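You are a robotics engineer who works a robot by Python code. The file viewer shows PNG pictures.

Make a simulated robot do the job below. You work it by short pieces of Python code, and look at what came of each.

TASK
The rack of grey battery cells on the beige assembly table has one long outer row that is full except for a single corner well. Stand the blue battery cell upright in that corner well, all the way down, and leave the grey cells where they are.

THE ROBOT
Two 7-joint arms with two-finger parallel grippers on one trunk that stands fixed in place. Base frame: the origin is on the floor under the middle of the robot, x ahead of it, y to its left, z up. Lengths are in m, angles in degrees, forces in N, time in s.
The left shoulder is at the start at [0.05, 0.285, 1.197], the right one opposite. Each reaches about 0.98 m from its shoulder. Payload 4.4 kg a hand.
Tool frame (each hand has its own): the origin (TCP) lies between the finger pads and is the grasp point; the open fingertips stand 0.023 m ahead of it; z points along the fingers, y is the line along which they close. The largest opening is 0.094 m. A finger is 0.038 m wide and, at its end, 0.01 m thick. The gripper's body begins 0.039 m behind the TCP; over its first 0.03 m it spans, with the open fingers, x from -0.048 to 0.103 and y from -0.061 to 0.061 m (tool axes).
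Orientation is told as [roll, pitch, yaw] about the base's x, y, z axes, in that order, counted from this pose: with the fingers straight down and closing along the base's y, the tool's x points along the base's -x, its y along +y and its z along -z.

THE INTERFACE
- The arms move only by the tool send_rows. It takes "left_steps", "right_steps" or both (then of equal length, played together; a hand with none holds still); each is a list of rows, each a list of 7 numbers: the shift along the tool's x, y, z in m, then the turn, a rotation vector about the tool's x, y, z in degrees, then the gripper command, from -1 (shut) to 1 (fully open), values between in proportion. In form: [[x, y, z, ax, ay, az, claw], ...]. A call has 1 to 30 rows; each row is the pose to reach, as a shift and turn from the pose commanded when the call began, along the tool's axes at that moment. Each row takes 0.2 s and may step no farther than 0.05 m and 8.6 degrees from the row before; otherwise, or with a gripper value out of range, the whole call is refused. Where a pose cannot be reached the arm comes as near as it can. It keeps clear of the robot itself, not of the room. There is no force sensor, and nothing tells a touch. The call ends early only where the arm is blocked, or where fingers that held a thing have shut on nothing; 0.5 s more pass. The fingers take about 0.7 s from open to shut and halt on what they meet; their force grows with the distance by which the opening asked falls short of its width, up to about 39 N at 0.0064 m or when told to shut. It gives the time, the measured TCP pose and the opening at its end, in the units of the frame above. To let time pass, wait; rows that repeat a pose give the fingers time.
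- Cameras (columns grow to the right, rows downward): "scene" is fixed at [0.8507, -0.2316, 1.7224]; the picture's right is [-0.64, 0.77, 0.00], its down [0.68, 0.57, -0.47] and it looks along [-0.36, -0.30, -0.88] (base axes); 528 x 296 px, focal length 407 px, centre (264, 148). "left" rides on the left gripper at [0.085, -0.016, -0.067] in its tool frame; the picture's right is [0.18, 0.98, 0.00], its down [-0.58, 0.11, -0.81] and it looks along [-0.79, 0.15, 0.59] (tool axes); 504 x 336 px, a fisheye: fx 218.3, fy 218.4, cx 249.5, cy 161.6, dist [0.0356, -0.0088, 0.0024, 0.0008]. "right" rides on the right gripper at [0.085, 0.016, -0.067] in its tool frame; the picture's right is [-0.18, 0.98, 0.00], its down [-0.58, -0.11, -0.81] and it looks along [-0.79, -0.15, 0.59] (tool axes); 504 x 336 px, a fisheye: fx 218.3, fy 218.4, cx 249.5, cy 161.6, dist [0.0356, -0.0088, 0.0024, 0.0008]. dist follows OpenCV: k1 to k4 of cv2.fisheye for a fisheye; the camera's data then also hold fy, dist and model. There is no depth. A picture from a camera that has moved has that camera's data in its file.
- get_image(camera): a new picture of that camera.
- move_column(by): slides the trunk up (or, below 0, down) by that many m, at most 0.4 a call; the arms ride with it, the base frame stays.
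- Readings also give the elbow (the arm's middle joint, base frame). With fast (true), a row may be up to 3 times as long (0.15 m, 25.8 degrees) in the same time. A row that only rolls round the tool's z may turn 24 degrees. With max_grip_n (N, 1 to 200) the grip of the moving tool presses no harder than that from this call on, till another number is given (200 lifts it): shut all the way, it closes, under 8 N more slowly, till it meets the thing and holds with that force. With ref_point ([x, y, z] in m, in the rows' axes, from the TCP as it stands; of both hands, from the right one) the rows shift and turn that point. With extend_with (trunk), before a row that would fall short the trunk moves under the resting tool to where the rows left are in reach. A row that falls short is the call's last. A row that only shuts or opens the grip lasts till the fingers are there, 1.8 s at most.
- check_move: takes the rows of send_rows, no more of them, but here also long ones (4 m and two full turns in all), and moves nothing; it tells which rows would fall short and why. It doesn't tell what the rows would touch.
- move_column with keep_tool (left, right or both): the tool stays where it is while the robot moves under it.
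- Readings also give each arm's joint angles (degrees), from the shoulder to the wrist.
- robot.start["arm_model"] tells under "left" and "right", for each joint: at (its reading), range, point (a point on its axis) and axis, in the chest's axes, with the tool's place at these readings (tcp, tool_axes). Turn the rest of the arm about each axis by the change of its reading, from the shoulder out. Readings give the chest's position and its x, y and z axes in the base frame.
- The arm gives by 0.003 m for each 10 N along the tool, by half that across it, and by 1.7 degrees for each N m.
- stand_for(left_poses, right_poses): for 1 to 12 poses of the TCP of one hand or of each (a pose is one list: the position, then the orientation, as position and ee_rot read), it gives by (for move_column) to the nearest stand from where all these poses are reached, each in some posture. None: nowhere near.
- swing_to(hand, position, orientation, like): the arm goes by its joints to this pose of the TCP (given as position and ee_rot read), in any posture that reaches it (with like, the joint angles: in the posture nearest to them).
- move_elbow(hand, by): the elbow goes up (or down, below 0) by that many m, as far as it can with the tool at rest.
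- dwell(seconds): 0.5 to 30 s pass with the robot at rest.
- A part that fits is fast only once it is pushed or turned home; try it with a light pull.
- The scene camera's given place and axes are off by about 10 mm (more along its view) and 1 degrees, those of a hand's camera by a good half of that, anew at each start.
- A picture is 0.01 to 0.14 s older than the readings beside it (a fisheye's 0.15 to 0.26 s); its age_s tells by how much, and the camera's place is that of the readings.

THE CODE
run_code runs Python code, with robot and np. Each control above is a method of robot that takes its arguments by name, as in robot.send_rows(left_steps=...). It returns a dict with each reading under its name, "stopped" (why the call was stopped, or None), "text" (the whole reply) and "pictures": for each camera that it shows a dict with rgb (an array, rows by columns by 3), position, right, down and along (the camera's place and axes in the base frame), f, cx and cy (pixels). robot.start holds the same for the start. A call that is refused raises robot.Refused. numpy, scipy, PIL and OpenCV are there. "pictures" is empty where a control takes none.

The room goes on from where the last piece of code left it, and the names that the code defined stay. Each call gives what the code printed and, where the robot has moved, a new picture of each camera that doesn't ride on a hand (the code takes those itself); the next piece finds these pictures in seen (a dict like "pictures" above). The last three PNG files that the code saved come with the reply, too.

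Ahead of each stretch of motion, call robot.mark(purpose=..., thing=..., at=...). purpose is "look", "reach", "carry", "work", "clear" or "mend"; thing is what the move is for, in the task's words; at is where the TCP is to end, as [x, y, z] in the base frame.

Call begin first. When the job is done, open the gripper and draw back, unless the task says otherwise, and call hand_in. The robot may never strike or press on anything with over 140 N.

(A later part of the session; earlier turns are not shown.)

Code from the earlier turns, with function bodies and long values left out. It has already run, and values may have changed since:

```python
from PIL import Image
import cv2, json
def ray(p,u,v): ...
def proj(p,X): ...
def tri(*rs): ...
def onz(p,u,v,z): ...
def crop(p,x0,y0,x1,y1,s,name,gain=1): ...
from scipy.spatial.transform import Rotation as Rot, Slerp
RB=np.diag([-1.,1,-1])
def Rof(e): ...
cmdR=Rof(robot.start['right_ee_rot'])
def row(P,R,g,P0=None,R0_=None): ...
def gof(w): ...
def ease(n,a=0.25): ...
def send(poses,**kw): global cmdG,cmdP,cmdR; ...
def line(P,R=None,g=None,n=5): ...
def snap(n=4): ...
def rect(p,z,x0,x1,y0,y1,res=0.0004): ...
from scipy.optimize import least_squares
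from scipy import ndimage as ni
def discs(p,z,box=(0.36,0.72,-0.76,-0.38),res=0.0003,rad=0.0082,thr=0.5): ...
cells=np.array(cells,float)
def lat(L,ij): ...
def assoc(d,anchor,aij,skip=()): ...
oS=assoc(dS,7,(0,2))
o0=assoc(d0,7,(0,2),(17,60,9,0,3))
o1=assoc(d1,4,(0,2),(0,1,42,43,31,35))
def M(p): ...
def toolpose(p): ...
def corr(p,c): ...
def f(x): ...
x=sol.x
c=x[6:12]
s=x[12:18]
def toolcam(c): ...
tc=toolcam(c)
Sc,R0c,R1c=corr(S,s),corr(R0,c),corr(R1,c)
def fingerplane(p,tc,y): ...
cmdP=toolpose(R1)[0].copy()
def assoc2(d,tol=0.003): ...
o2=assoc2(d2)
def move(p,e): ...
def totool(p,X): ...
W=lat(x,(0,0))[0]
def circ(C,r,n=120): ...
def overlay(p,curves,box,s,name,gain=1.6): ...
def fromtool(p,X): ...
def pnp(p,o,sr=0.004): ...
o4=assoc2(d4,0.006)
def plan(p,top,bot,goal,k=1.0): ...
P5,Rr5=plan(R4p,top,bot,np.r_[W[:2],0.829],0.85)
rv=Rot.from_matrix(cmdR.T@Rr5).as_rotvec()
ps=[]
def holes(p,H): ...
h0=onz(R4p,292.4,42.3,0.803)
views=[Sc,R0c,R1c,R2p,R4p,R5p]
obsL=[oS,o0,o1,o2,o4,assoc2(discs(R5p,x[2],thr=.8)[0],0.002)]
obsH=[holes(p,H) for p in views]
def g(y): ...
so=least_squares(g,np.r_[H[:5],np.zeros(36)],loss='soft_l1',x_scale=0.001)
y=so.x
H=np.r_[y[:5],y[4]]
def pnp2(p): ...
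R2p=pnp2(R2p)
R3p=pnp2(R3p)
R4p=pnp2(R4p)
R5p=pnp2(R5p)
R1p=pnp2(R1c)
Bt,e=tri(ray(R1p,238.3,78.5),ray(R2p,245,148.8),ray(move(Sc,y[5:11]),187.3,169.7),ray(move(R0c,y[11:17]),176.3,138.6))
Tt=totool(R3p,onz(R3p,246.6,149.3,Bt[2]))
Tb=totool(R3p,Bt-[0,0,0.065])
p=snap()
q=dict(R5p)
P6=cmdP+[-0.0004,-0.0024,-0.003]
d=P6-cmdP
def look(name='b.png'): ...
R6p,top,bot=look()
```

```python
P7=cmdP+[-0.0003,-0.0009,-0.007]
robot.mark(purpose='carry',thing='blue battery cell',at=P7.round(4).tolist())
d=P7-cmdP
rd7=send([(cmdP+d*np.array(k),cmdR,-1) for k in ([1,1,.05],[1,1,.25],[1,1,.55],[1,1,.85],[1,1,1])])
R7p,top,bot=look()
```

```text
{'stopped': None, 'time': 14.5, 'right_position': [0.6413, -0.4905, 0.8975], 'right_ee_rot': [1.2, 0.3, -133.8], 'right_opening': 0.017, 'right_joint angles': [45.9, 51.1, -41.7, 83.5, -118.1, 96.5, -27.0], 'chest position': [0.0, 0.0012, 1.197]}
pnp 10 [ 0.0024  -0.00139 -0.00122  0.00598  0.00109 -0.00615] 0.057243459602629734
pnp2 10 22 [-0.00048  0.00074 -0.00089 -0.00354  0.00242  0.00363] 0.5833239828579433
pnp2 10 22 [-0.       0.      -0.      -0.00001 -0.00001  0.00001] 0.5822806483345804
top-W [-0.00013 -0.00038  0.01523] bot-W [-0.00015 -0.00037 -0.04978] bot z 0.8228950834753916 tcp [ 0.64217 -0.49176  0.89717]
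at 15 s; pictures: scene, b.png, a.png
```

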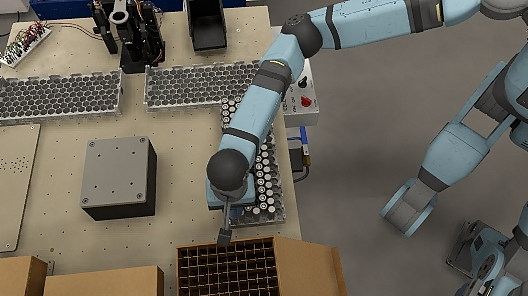

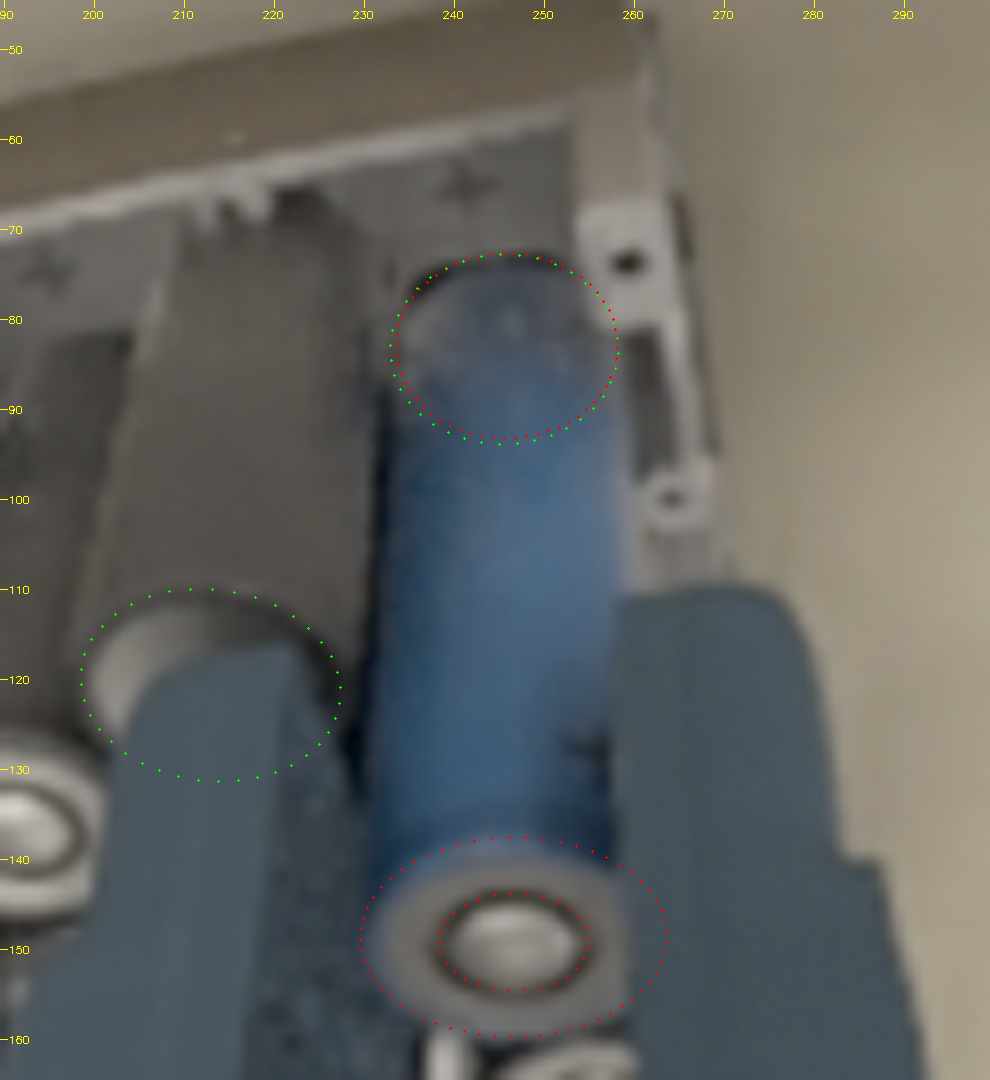

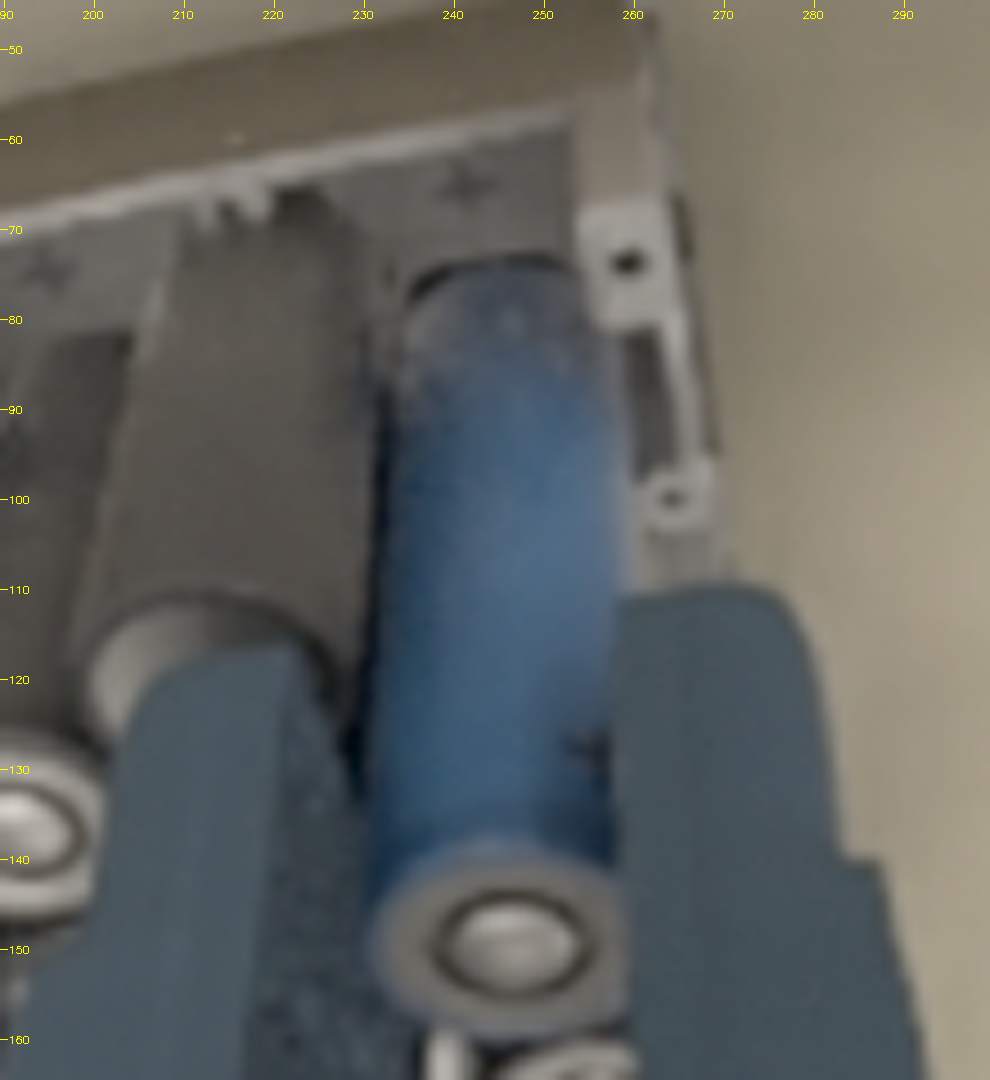

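```python
def prof(p,rows):
    im=p['rgb'].astype(float);b=(im[...,2]-im[...,0])
    return b[rows[0]:rows[1],226:268].mean(0)
import matplotlib;matplotlib.use('Agg')
import matplotlib.pyplot as plt
fig,ax=plt.subplots(2,2,figsize=(15,10))
for a,rows in zip(ax.ravel(),((76,80),(82,88),(90,98),(100,108))):
    for n,p in (('2',R2p),('3',R3p),('4',R4p),('5',R5p),('6',R6p),('7',R7p)):
        a.plot(np.arange(226,268),prof(p,rows),label=n)
    a.legend();a.grid();a.set_title(str(rows))
plt.savefig('a.png')
```

```text
Traceback (most recent call last):
  File "code22", line 5, in <module>
    import matplotlib;matplotlib.use('Agg')
    ^^^^^^^^^^^^^^^^^
ModuleNotFoundError: No module named 'matplotlib'
at 15 s; pictures: none, as the robot has not moved
```

```python
def shift(a,b,box):
    x0,y0,x1,y1=box;A=a['rgb'].mean(2);Bm=b['rgb'].mean(2);yy,xx=np.mgrid[y0:y1,x0:x1]
    return least_squares(lambda t:(ni.map_coordinates(Bm,[yy+t[1],xx+t[0]],order=3)*t[2]+t[3]-A[y0:y1,x0:x1]).ravel(),[0,0,1,0],diff_step=None).x[:2]
for n,p in (('3',R3p),('5',R5p),('6',R6p),('7',R7p)): print(n,shift(R4p,p,(236,142,257,157)),shift(R4p,p,(250,123,257,133)),shift(R4p,p,(262,192,296,215)))
for n,p in (('2',R2p),('3',R3p),('4',R4p),('5',R5p),('6',R6p),('7',R7p)):
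    im=p['rgb'].astype(float);b=im[...,2]-im[...,0];o=[]
    for r0,r1 in ((76,80),(82,88),(90,98),(100,108)):
        q=b[r0:r1,226:268].mean(0);q=np.clip(q,0,q.max()*.5);o.append((q@np.arange(226,268))/q.sum())
    print(n,np.round(o,2))
print('model',proj(R2p,Bt-[0,0,.065]),proj(tc,Tb))
ims=[]
for p in (R4p,R5p,R6p,R7p):
    im,xs,ys=rect(p,0.8233,W[0]-.02,W[0]+.02,W[1]-.02,W[1]+.02,0.00007);im=np.clip(im*2.0,0,255).astype(np.uint8)
    pts=np.array([[286+0.0108/0.00007*np.cos(a),286-0.0108/0.00007*np.sin(a)] for a in np.radians(15.4+60*np.arange(6))]).astype(np.int32)
    cv2.polylines(im,[pts],True,(0,255,0),1);ims.append(im)
Image.fromarray(np.vstack([np.hstack(ims[:2]),np.hstack(ims[2:])])).save('b.png')
```

```text
3 [-0.02111 -0.02638] [0.5627  0.06543] [-0.15091  0.21088]
5 [ 0.02211 -0.04489] [0.06978 0.1029 ] [-0.48651  0.36753]
6 [ 0.01835 -0.0396 ] [0.06104 0.05632] [0.11612 1.41067]
7 [-0.00449 -0.02252] [-0.02993  0.16862] [-0.03776 -0.28981]
2 [245.98 245.98 245.96 245.87]
3 [245.78 245.85 245.84 246.18]
4 [244.31 244.5  244.99 245.54]
5 [244.6  245.88 246.29 245.83]
6 [244.87 246.21 246.09 245.89]
7 [245.67 246.5  246.29 245.97]
model [246.24133  82.52073] [245.82008  83.26135]
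at 15 s; pictures: b.png
```

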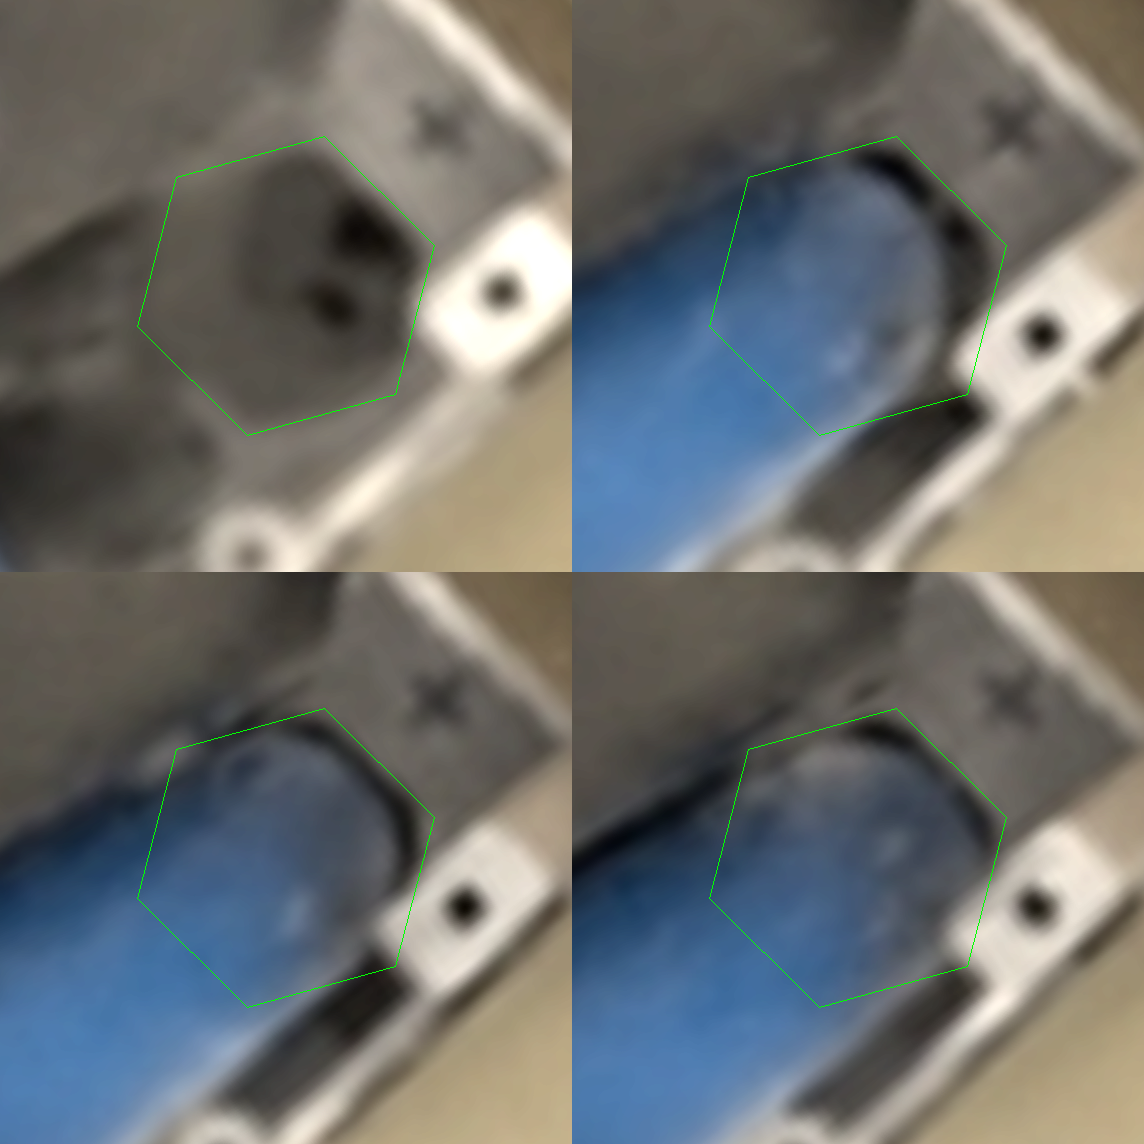

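```python
P8=cmdP+[-0.0001,0.0008,0.0026]
robot.mark(purpose='work',thing='blue battery cell',at=P8.round(4).tolist())
d=P8-cmdP
rd8=send([(cmdP+d*np.array(k),cmdR,-1) for k in ([0,0,.8],[.5,.5,1.1],[1,1,1.1],[1,1,1])])
R8p,top,bot=look()
```

```text
{'stopped': None, 'time': 15.5, 'right_position': [0.6408, -0.4892, 0.8958], 'right_ee_rot': [1.0, 0.3, -133.8], 'right_opening': 0.017, 'right_joint angles': [45.7, 51.1, -41.7, 83.8, -118.0, 96.4, -26.8], 'chest position': [0.0009, 0.0005, 1.1961]}
pnp 10 [ 0.00073  0.00048  0.00144  0.00144  0.00297 -0.00158] 0.05197152323614773
pnp2 11 23 [-0.00021  0.0003   0.00037 -0.00236 -0.00319  0.00033] 0.6823337471735158
pnp2 11 23 [-0.00004  0.00001  0.00001 -0.00001 -0.00018  0.00006] 0.7006903021780886
top-W [-0.00073  0.00084  0.0147 ] bot-W [-0.00066  0.00079 -0.05031] bot z 0.8223654152580018 tcp [ 0.64156 -0.49052  0.89664]
at 15 s; pictures: scene, b.png, a.png
```

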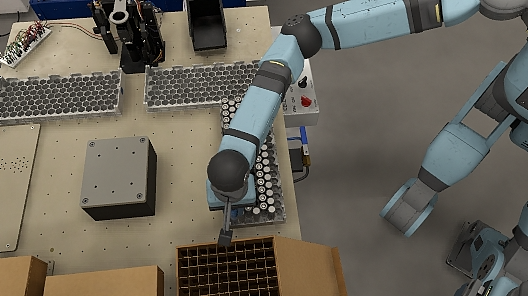

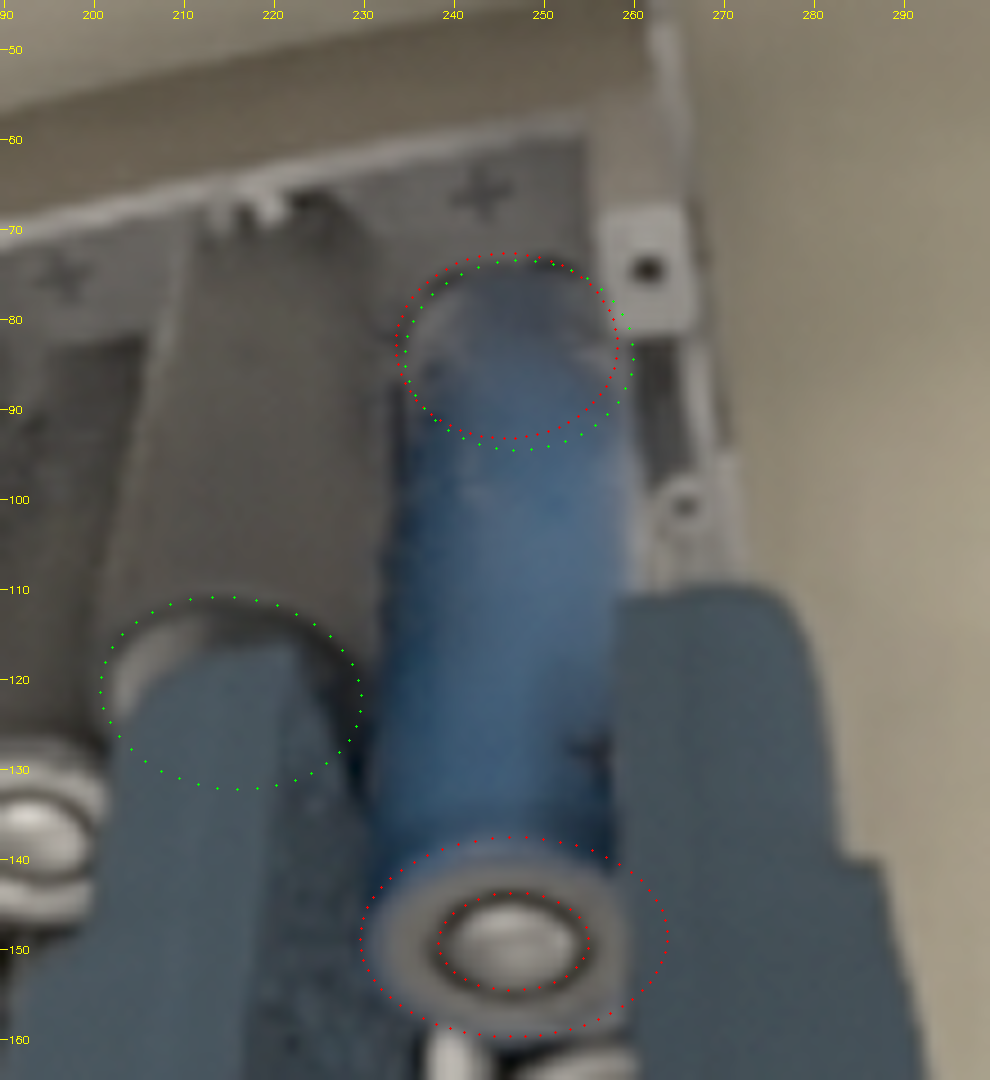

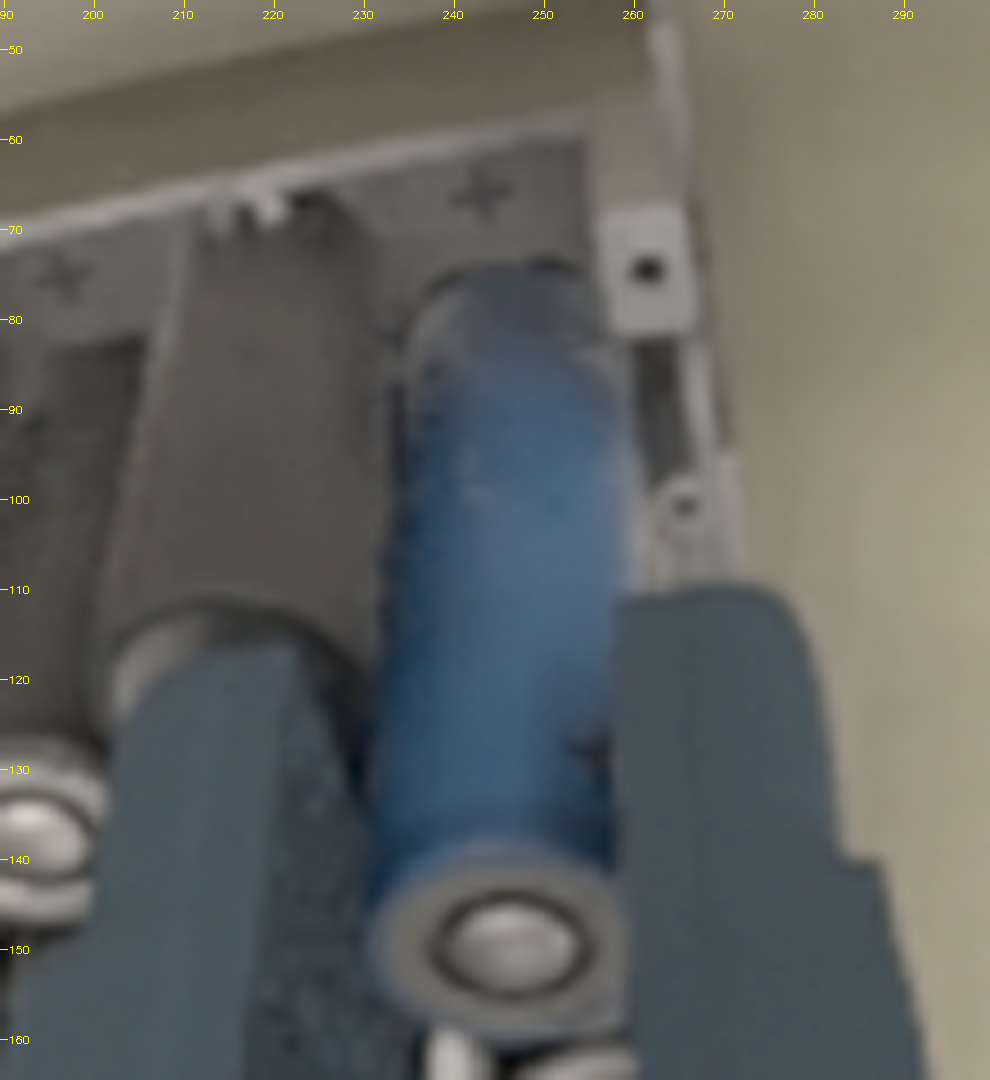

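```python
P9=cmdP+[0,0,-0.003]
robot.mark(purpose='work',thing='blue battery cell',at=P9.round(4).tolist())
d=P9-cmdP
rd9=send([(cmdP+d*k,cmdR,-1) for k in (.4,.85,1)])
print(cmdP)
R9p,top,bot=look()
```

```text
{'stopped': None, 'time': 16.3, 'right_position': [0.641, -0.4901, 0.8916], 'right_ee_rot': [1.0, 0.3, -133.8], 'right_opening': 0.017, 'right_joint angles': [45.6, 51.1, -41.8, 83.5, -118.1, 96.2, -26.9], 'chest position': [0.0007, 0.0006, 1.1962]}
[ 0.64067 -0.4899   0.89316]
pnp 9 [ 0.0005  -0.00132 -0.00071  0.00257  0.00377  0.00036] 0.03302097502412208
pnp2 9 21 [ 0.00012 -0.00004  0.00029 -0.00059 -0.0016  -0.00113] 0.39743078607140586
pnp2 9 22 [ 0.00001 -0.00002 -0.00001  0.00004  0.00007 -0.00002] 0.44341560147491543
top-W [-0.00078  0.00093  0.01083] bot-W [-0.00089  0.00103 -0.05418] bot z 0.8185034464539871 tcp [ 0.64153 -0.49046  0.89278]
at 16 s; pictures: scene, b.png, a.png
```

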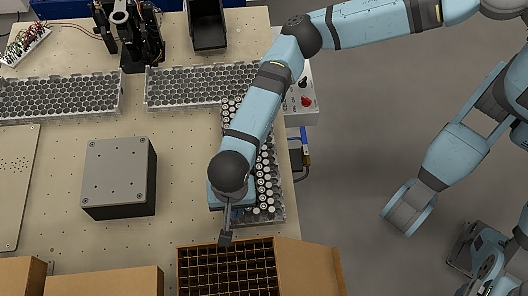

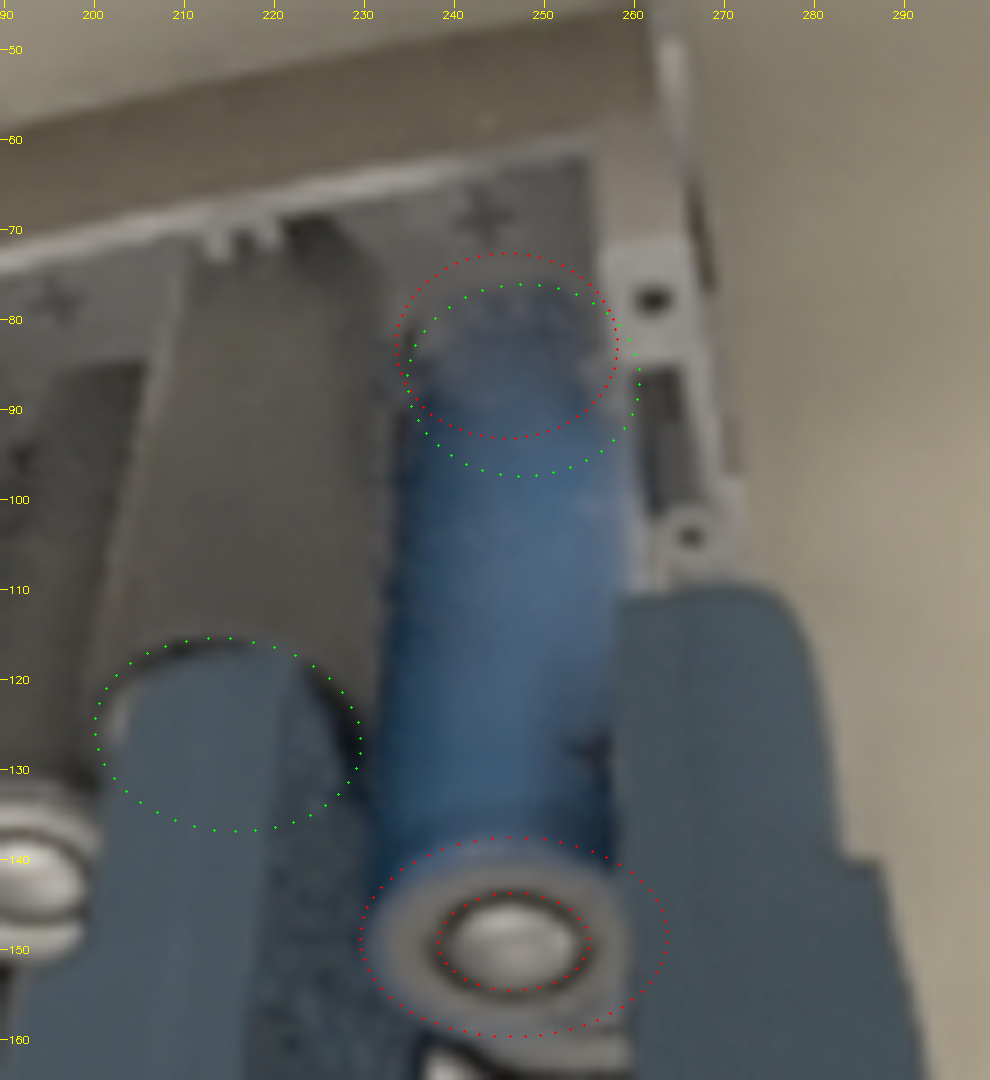

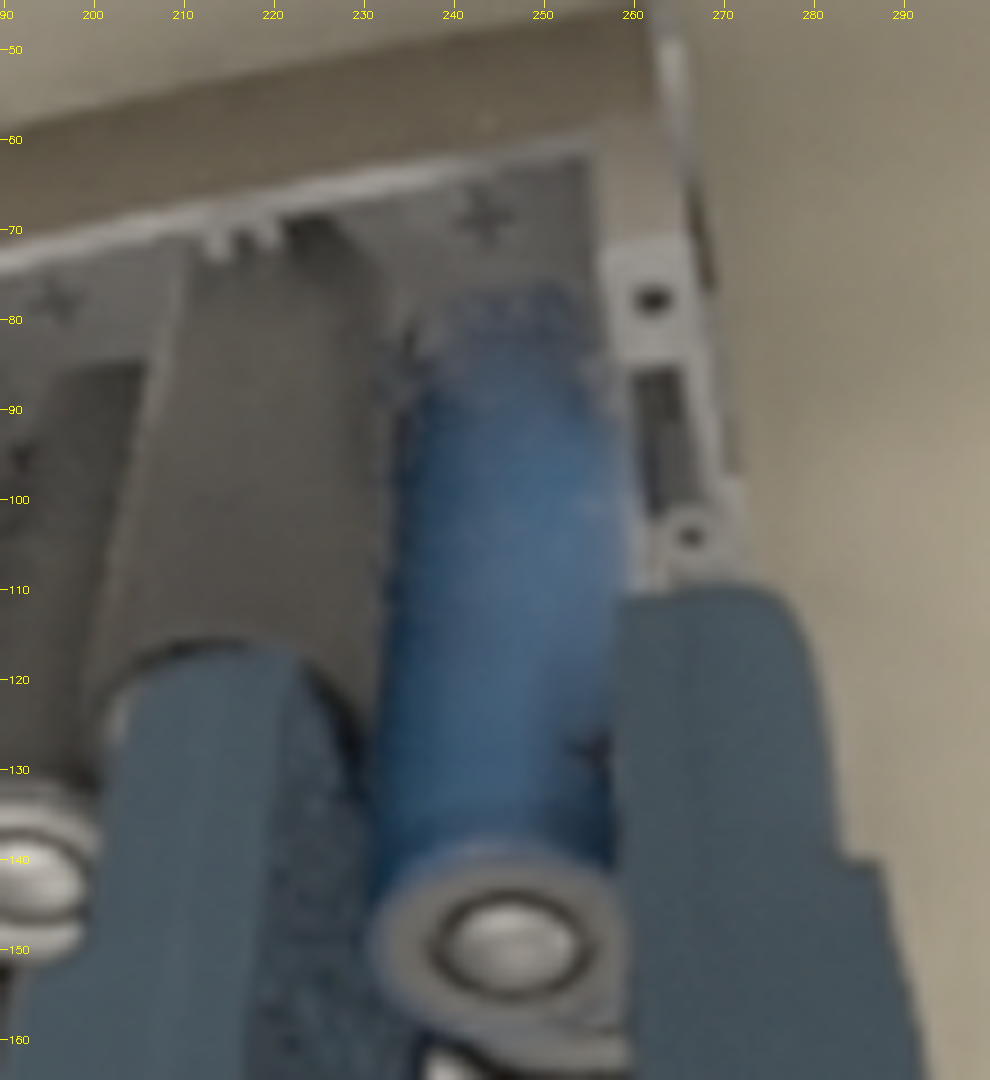

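```python
Pa=cmdP+[0.0005,-0.0005,0.0004];Pb=Pa+[0,0,0.022]
robot.mark(purpose='clear',thing='blue battery cell',at=Pb.round(4).tolist())
rd10=send([(Pa,cmdR,gof(0.025)),(Pa,cmdR,gof(0.027))])
if rd10['right_opening']>0.022:
    rd11=send(line(Pb,None,gof(0.032),4))
R10p,top,bot=look()
overlay(R10p,[(circ(W,0.0092,60),(255,0,0)),(circ(W,0.0045,30),(255,0,0)),(circ(lat(x,(-1,0))[0],0.0045,30),(0,255,0)),(circ(lat(x,(0.5,1))[0],0.0082,40),(0,255,0))],(190,45,300,165),9,'b.png')
```

```text
{'stopped': None, 'time': 17.1, 'right_position': [0.641, -0.4911, 0.8931], 'right_ee_rot': [1.0, 0.3, -133.8], 'right_opening': 0.025, 'right_joint angles': [45.7, 51.0, -41.8, 83.3, -118.1, 96.1, -27.1], 'chest position': [0.0006, 0.0006, 1.1962]}
{'stopped': None, 'time': 18.2, 'right_position': [0.6412, -0.491, 0.9167], 'right_ee_rot': [1.0, 0.3, -133.8], 'right_opening': 0.0311, 'right_joint angles': [47.3, 51.6, -41.5, 84.3, -117.2, 98.3, -26.6], 'chest position': [0.0005, 0.0006, 1.1962]}
pnp 18 [ 0.00051 -0.00162 -0.00411 -0.00057  0.00245  0.00014] 0.10662863096351316
pnp2 26 19 [ 0.00015 -0.00023 -0.00008  0.00163  0.00124 -0.00025] 0.6776270096126307
pnp2 26 18 [ 0.00001 -0.00001  0.00001  0.00008 -0.00004 -0.00002] 0.7153712536873987
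top-W [ 0.0004  -0.0007   0.03037] bot-W [ 0.00026 -0.00066 -0.03464] bot z 0.8380361717733522 tcp [ 0.64272 -0.49208  0.91231]
at 18 s; pictures: scene, a.png, b.png
```

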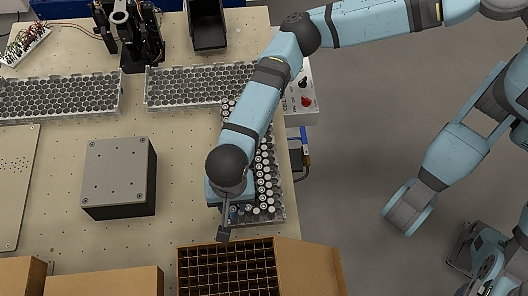

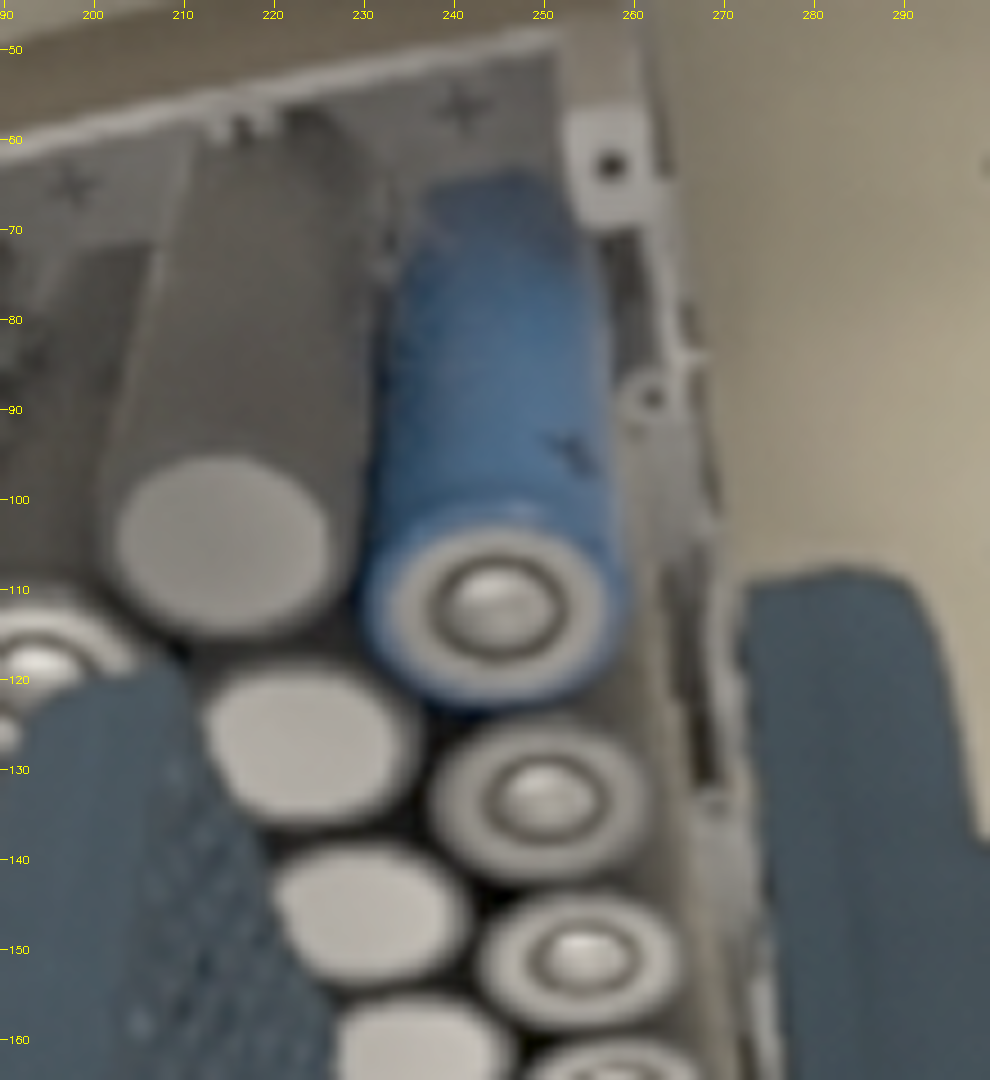

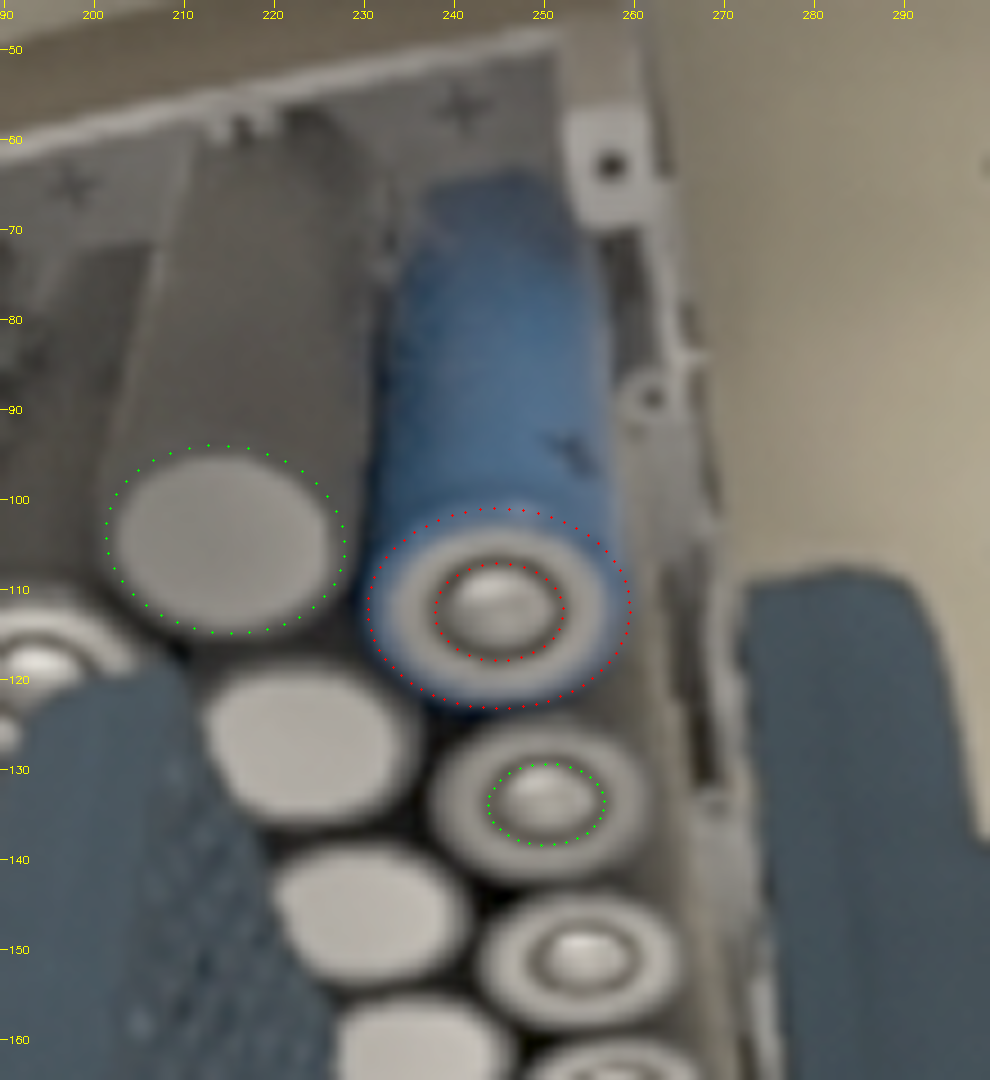

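```python
Pe=cmdP+[-0.025,-0.025,0.135]
robot.mark(purpose='clear',thing='blue battery cell',at=Pe.round(4).tolist())
rd12=send(line(Pe,None,1.0,8))
R11=snap();pc=corr(R11,c);pp=pnp(pc,assoc2(discs(pc,x[2],thr=.8)[0],0.008),0.002);pp=pnp2(pnp2(pp))
Se=robot.get_image(camera='scene')['pictures']['scene'];Sec=move(corr(Se,s),y[5:11])
rs=[]
for p in (R10p,pp,Sec):
    dd,_=discs(p,x[2],rad=0.0075,thr=.4);k=np.linalg.norm(dd[:,:2]-W[:2],axis=1).argmin();print(dd[k,:3]-W);rs.append(ray(p,*dd[k,3:5]))
X,e=tri(*rs);print('blue top - lattice',X-W,e)
oo=assoc2(discs(Sec,x[2],thr=.6)[0]);print(len(oo[0]),len(cells),np.abs(proj(Sec,lat(x,oo[0]))-oo[1]).max())
crop(Se,170,85,310,240,6,'a.png');crop(R11,150,0,330,140,6,'b.png',1.3);
```

```text
{'stopped': None, 'time': 20.3, 'right_position': [0.6181, -0.5151, 1.0502], 'right_ee_rot': [0.7, 0.4, -133.8], 'right_opening': 0.0942, 'right_joint angles': [60.9, 59.9, -46.7, 89.6, -105.5, 106.3, -24.3], 'chest position': [0.0007, 0.0006, 1.1961]}
pnp 67 [-0.00002  0.00126 -0.00028 -0.00006  0.00076 -0.00072] 0.06345175753352805
pnp2 68 6 [ 0.00052 -0.0004  -0.00034  0.00147  0.00235 -0.0001 ] 0.6132162522904139
pnp2 68 6 [ 0.      -0.00001  0.00001  0.00005  0.00001 -0.00001] 0.6071355965028147
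[0.00023 0.00008 0.     ]
[-0.00009 -0.00013  0.     ]
[-0.00014  0.00013  0.     ]
blue top - lattice [-0.00027 -0.00018 -0.00071] [np.float64(7.262614555167543e-05), np.float64(4.221965970308571e-05), np.float64(0.00010886055376706839)]
43 74 0.14811655974793325
at 20 s; pictures: scene, a.png, b.png
```

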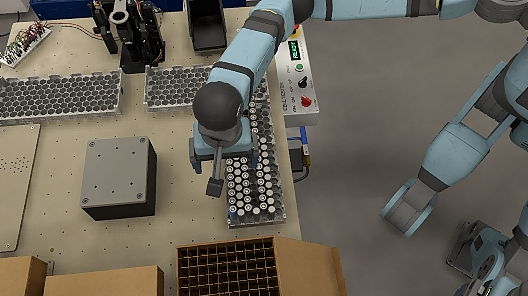

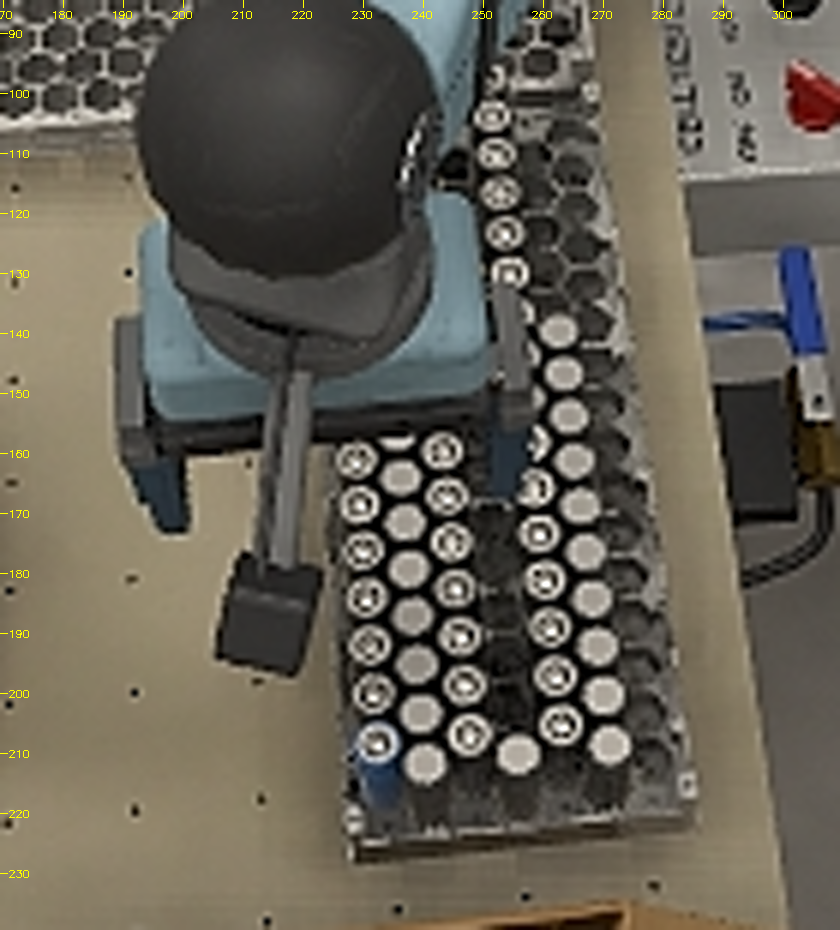

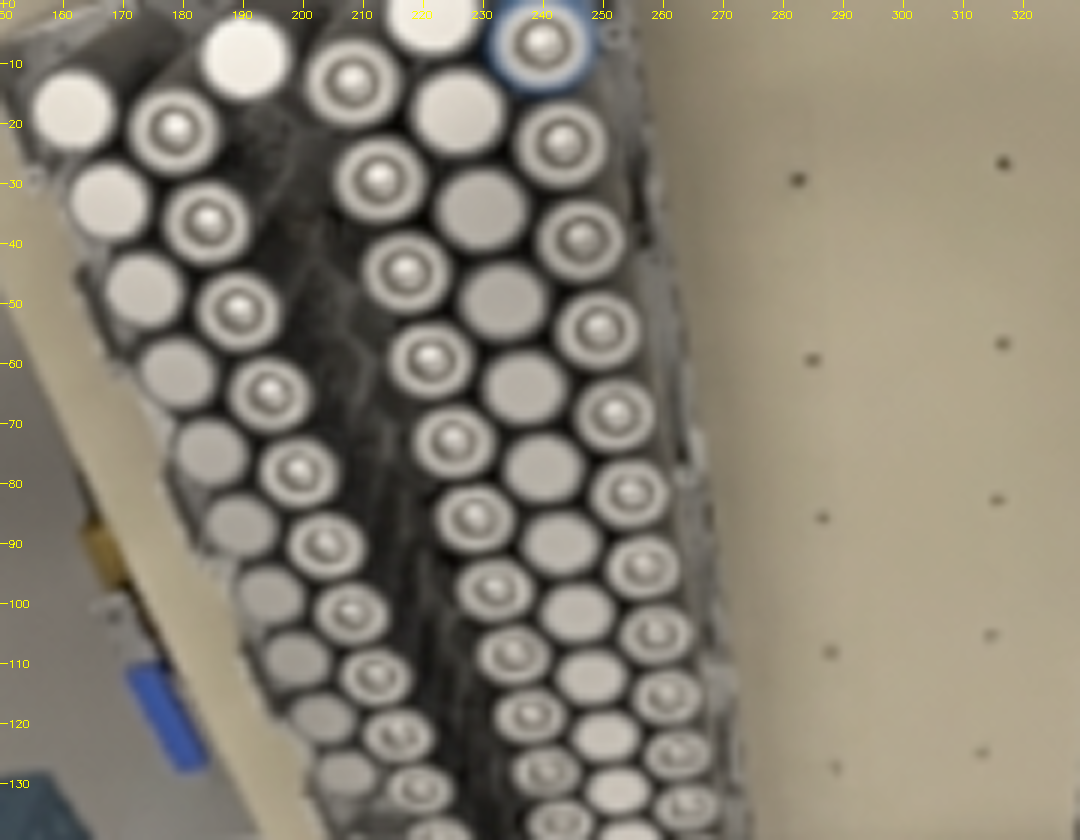

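Request:
hand_in()

```text
Handed in.
```

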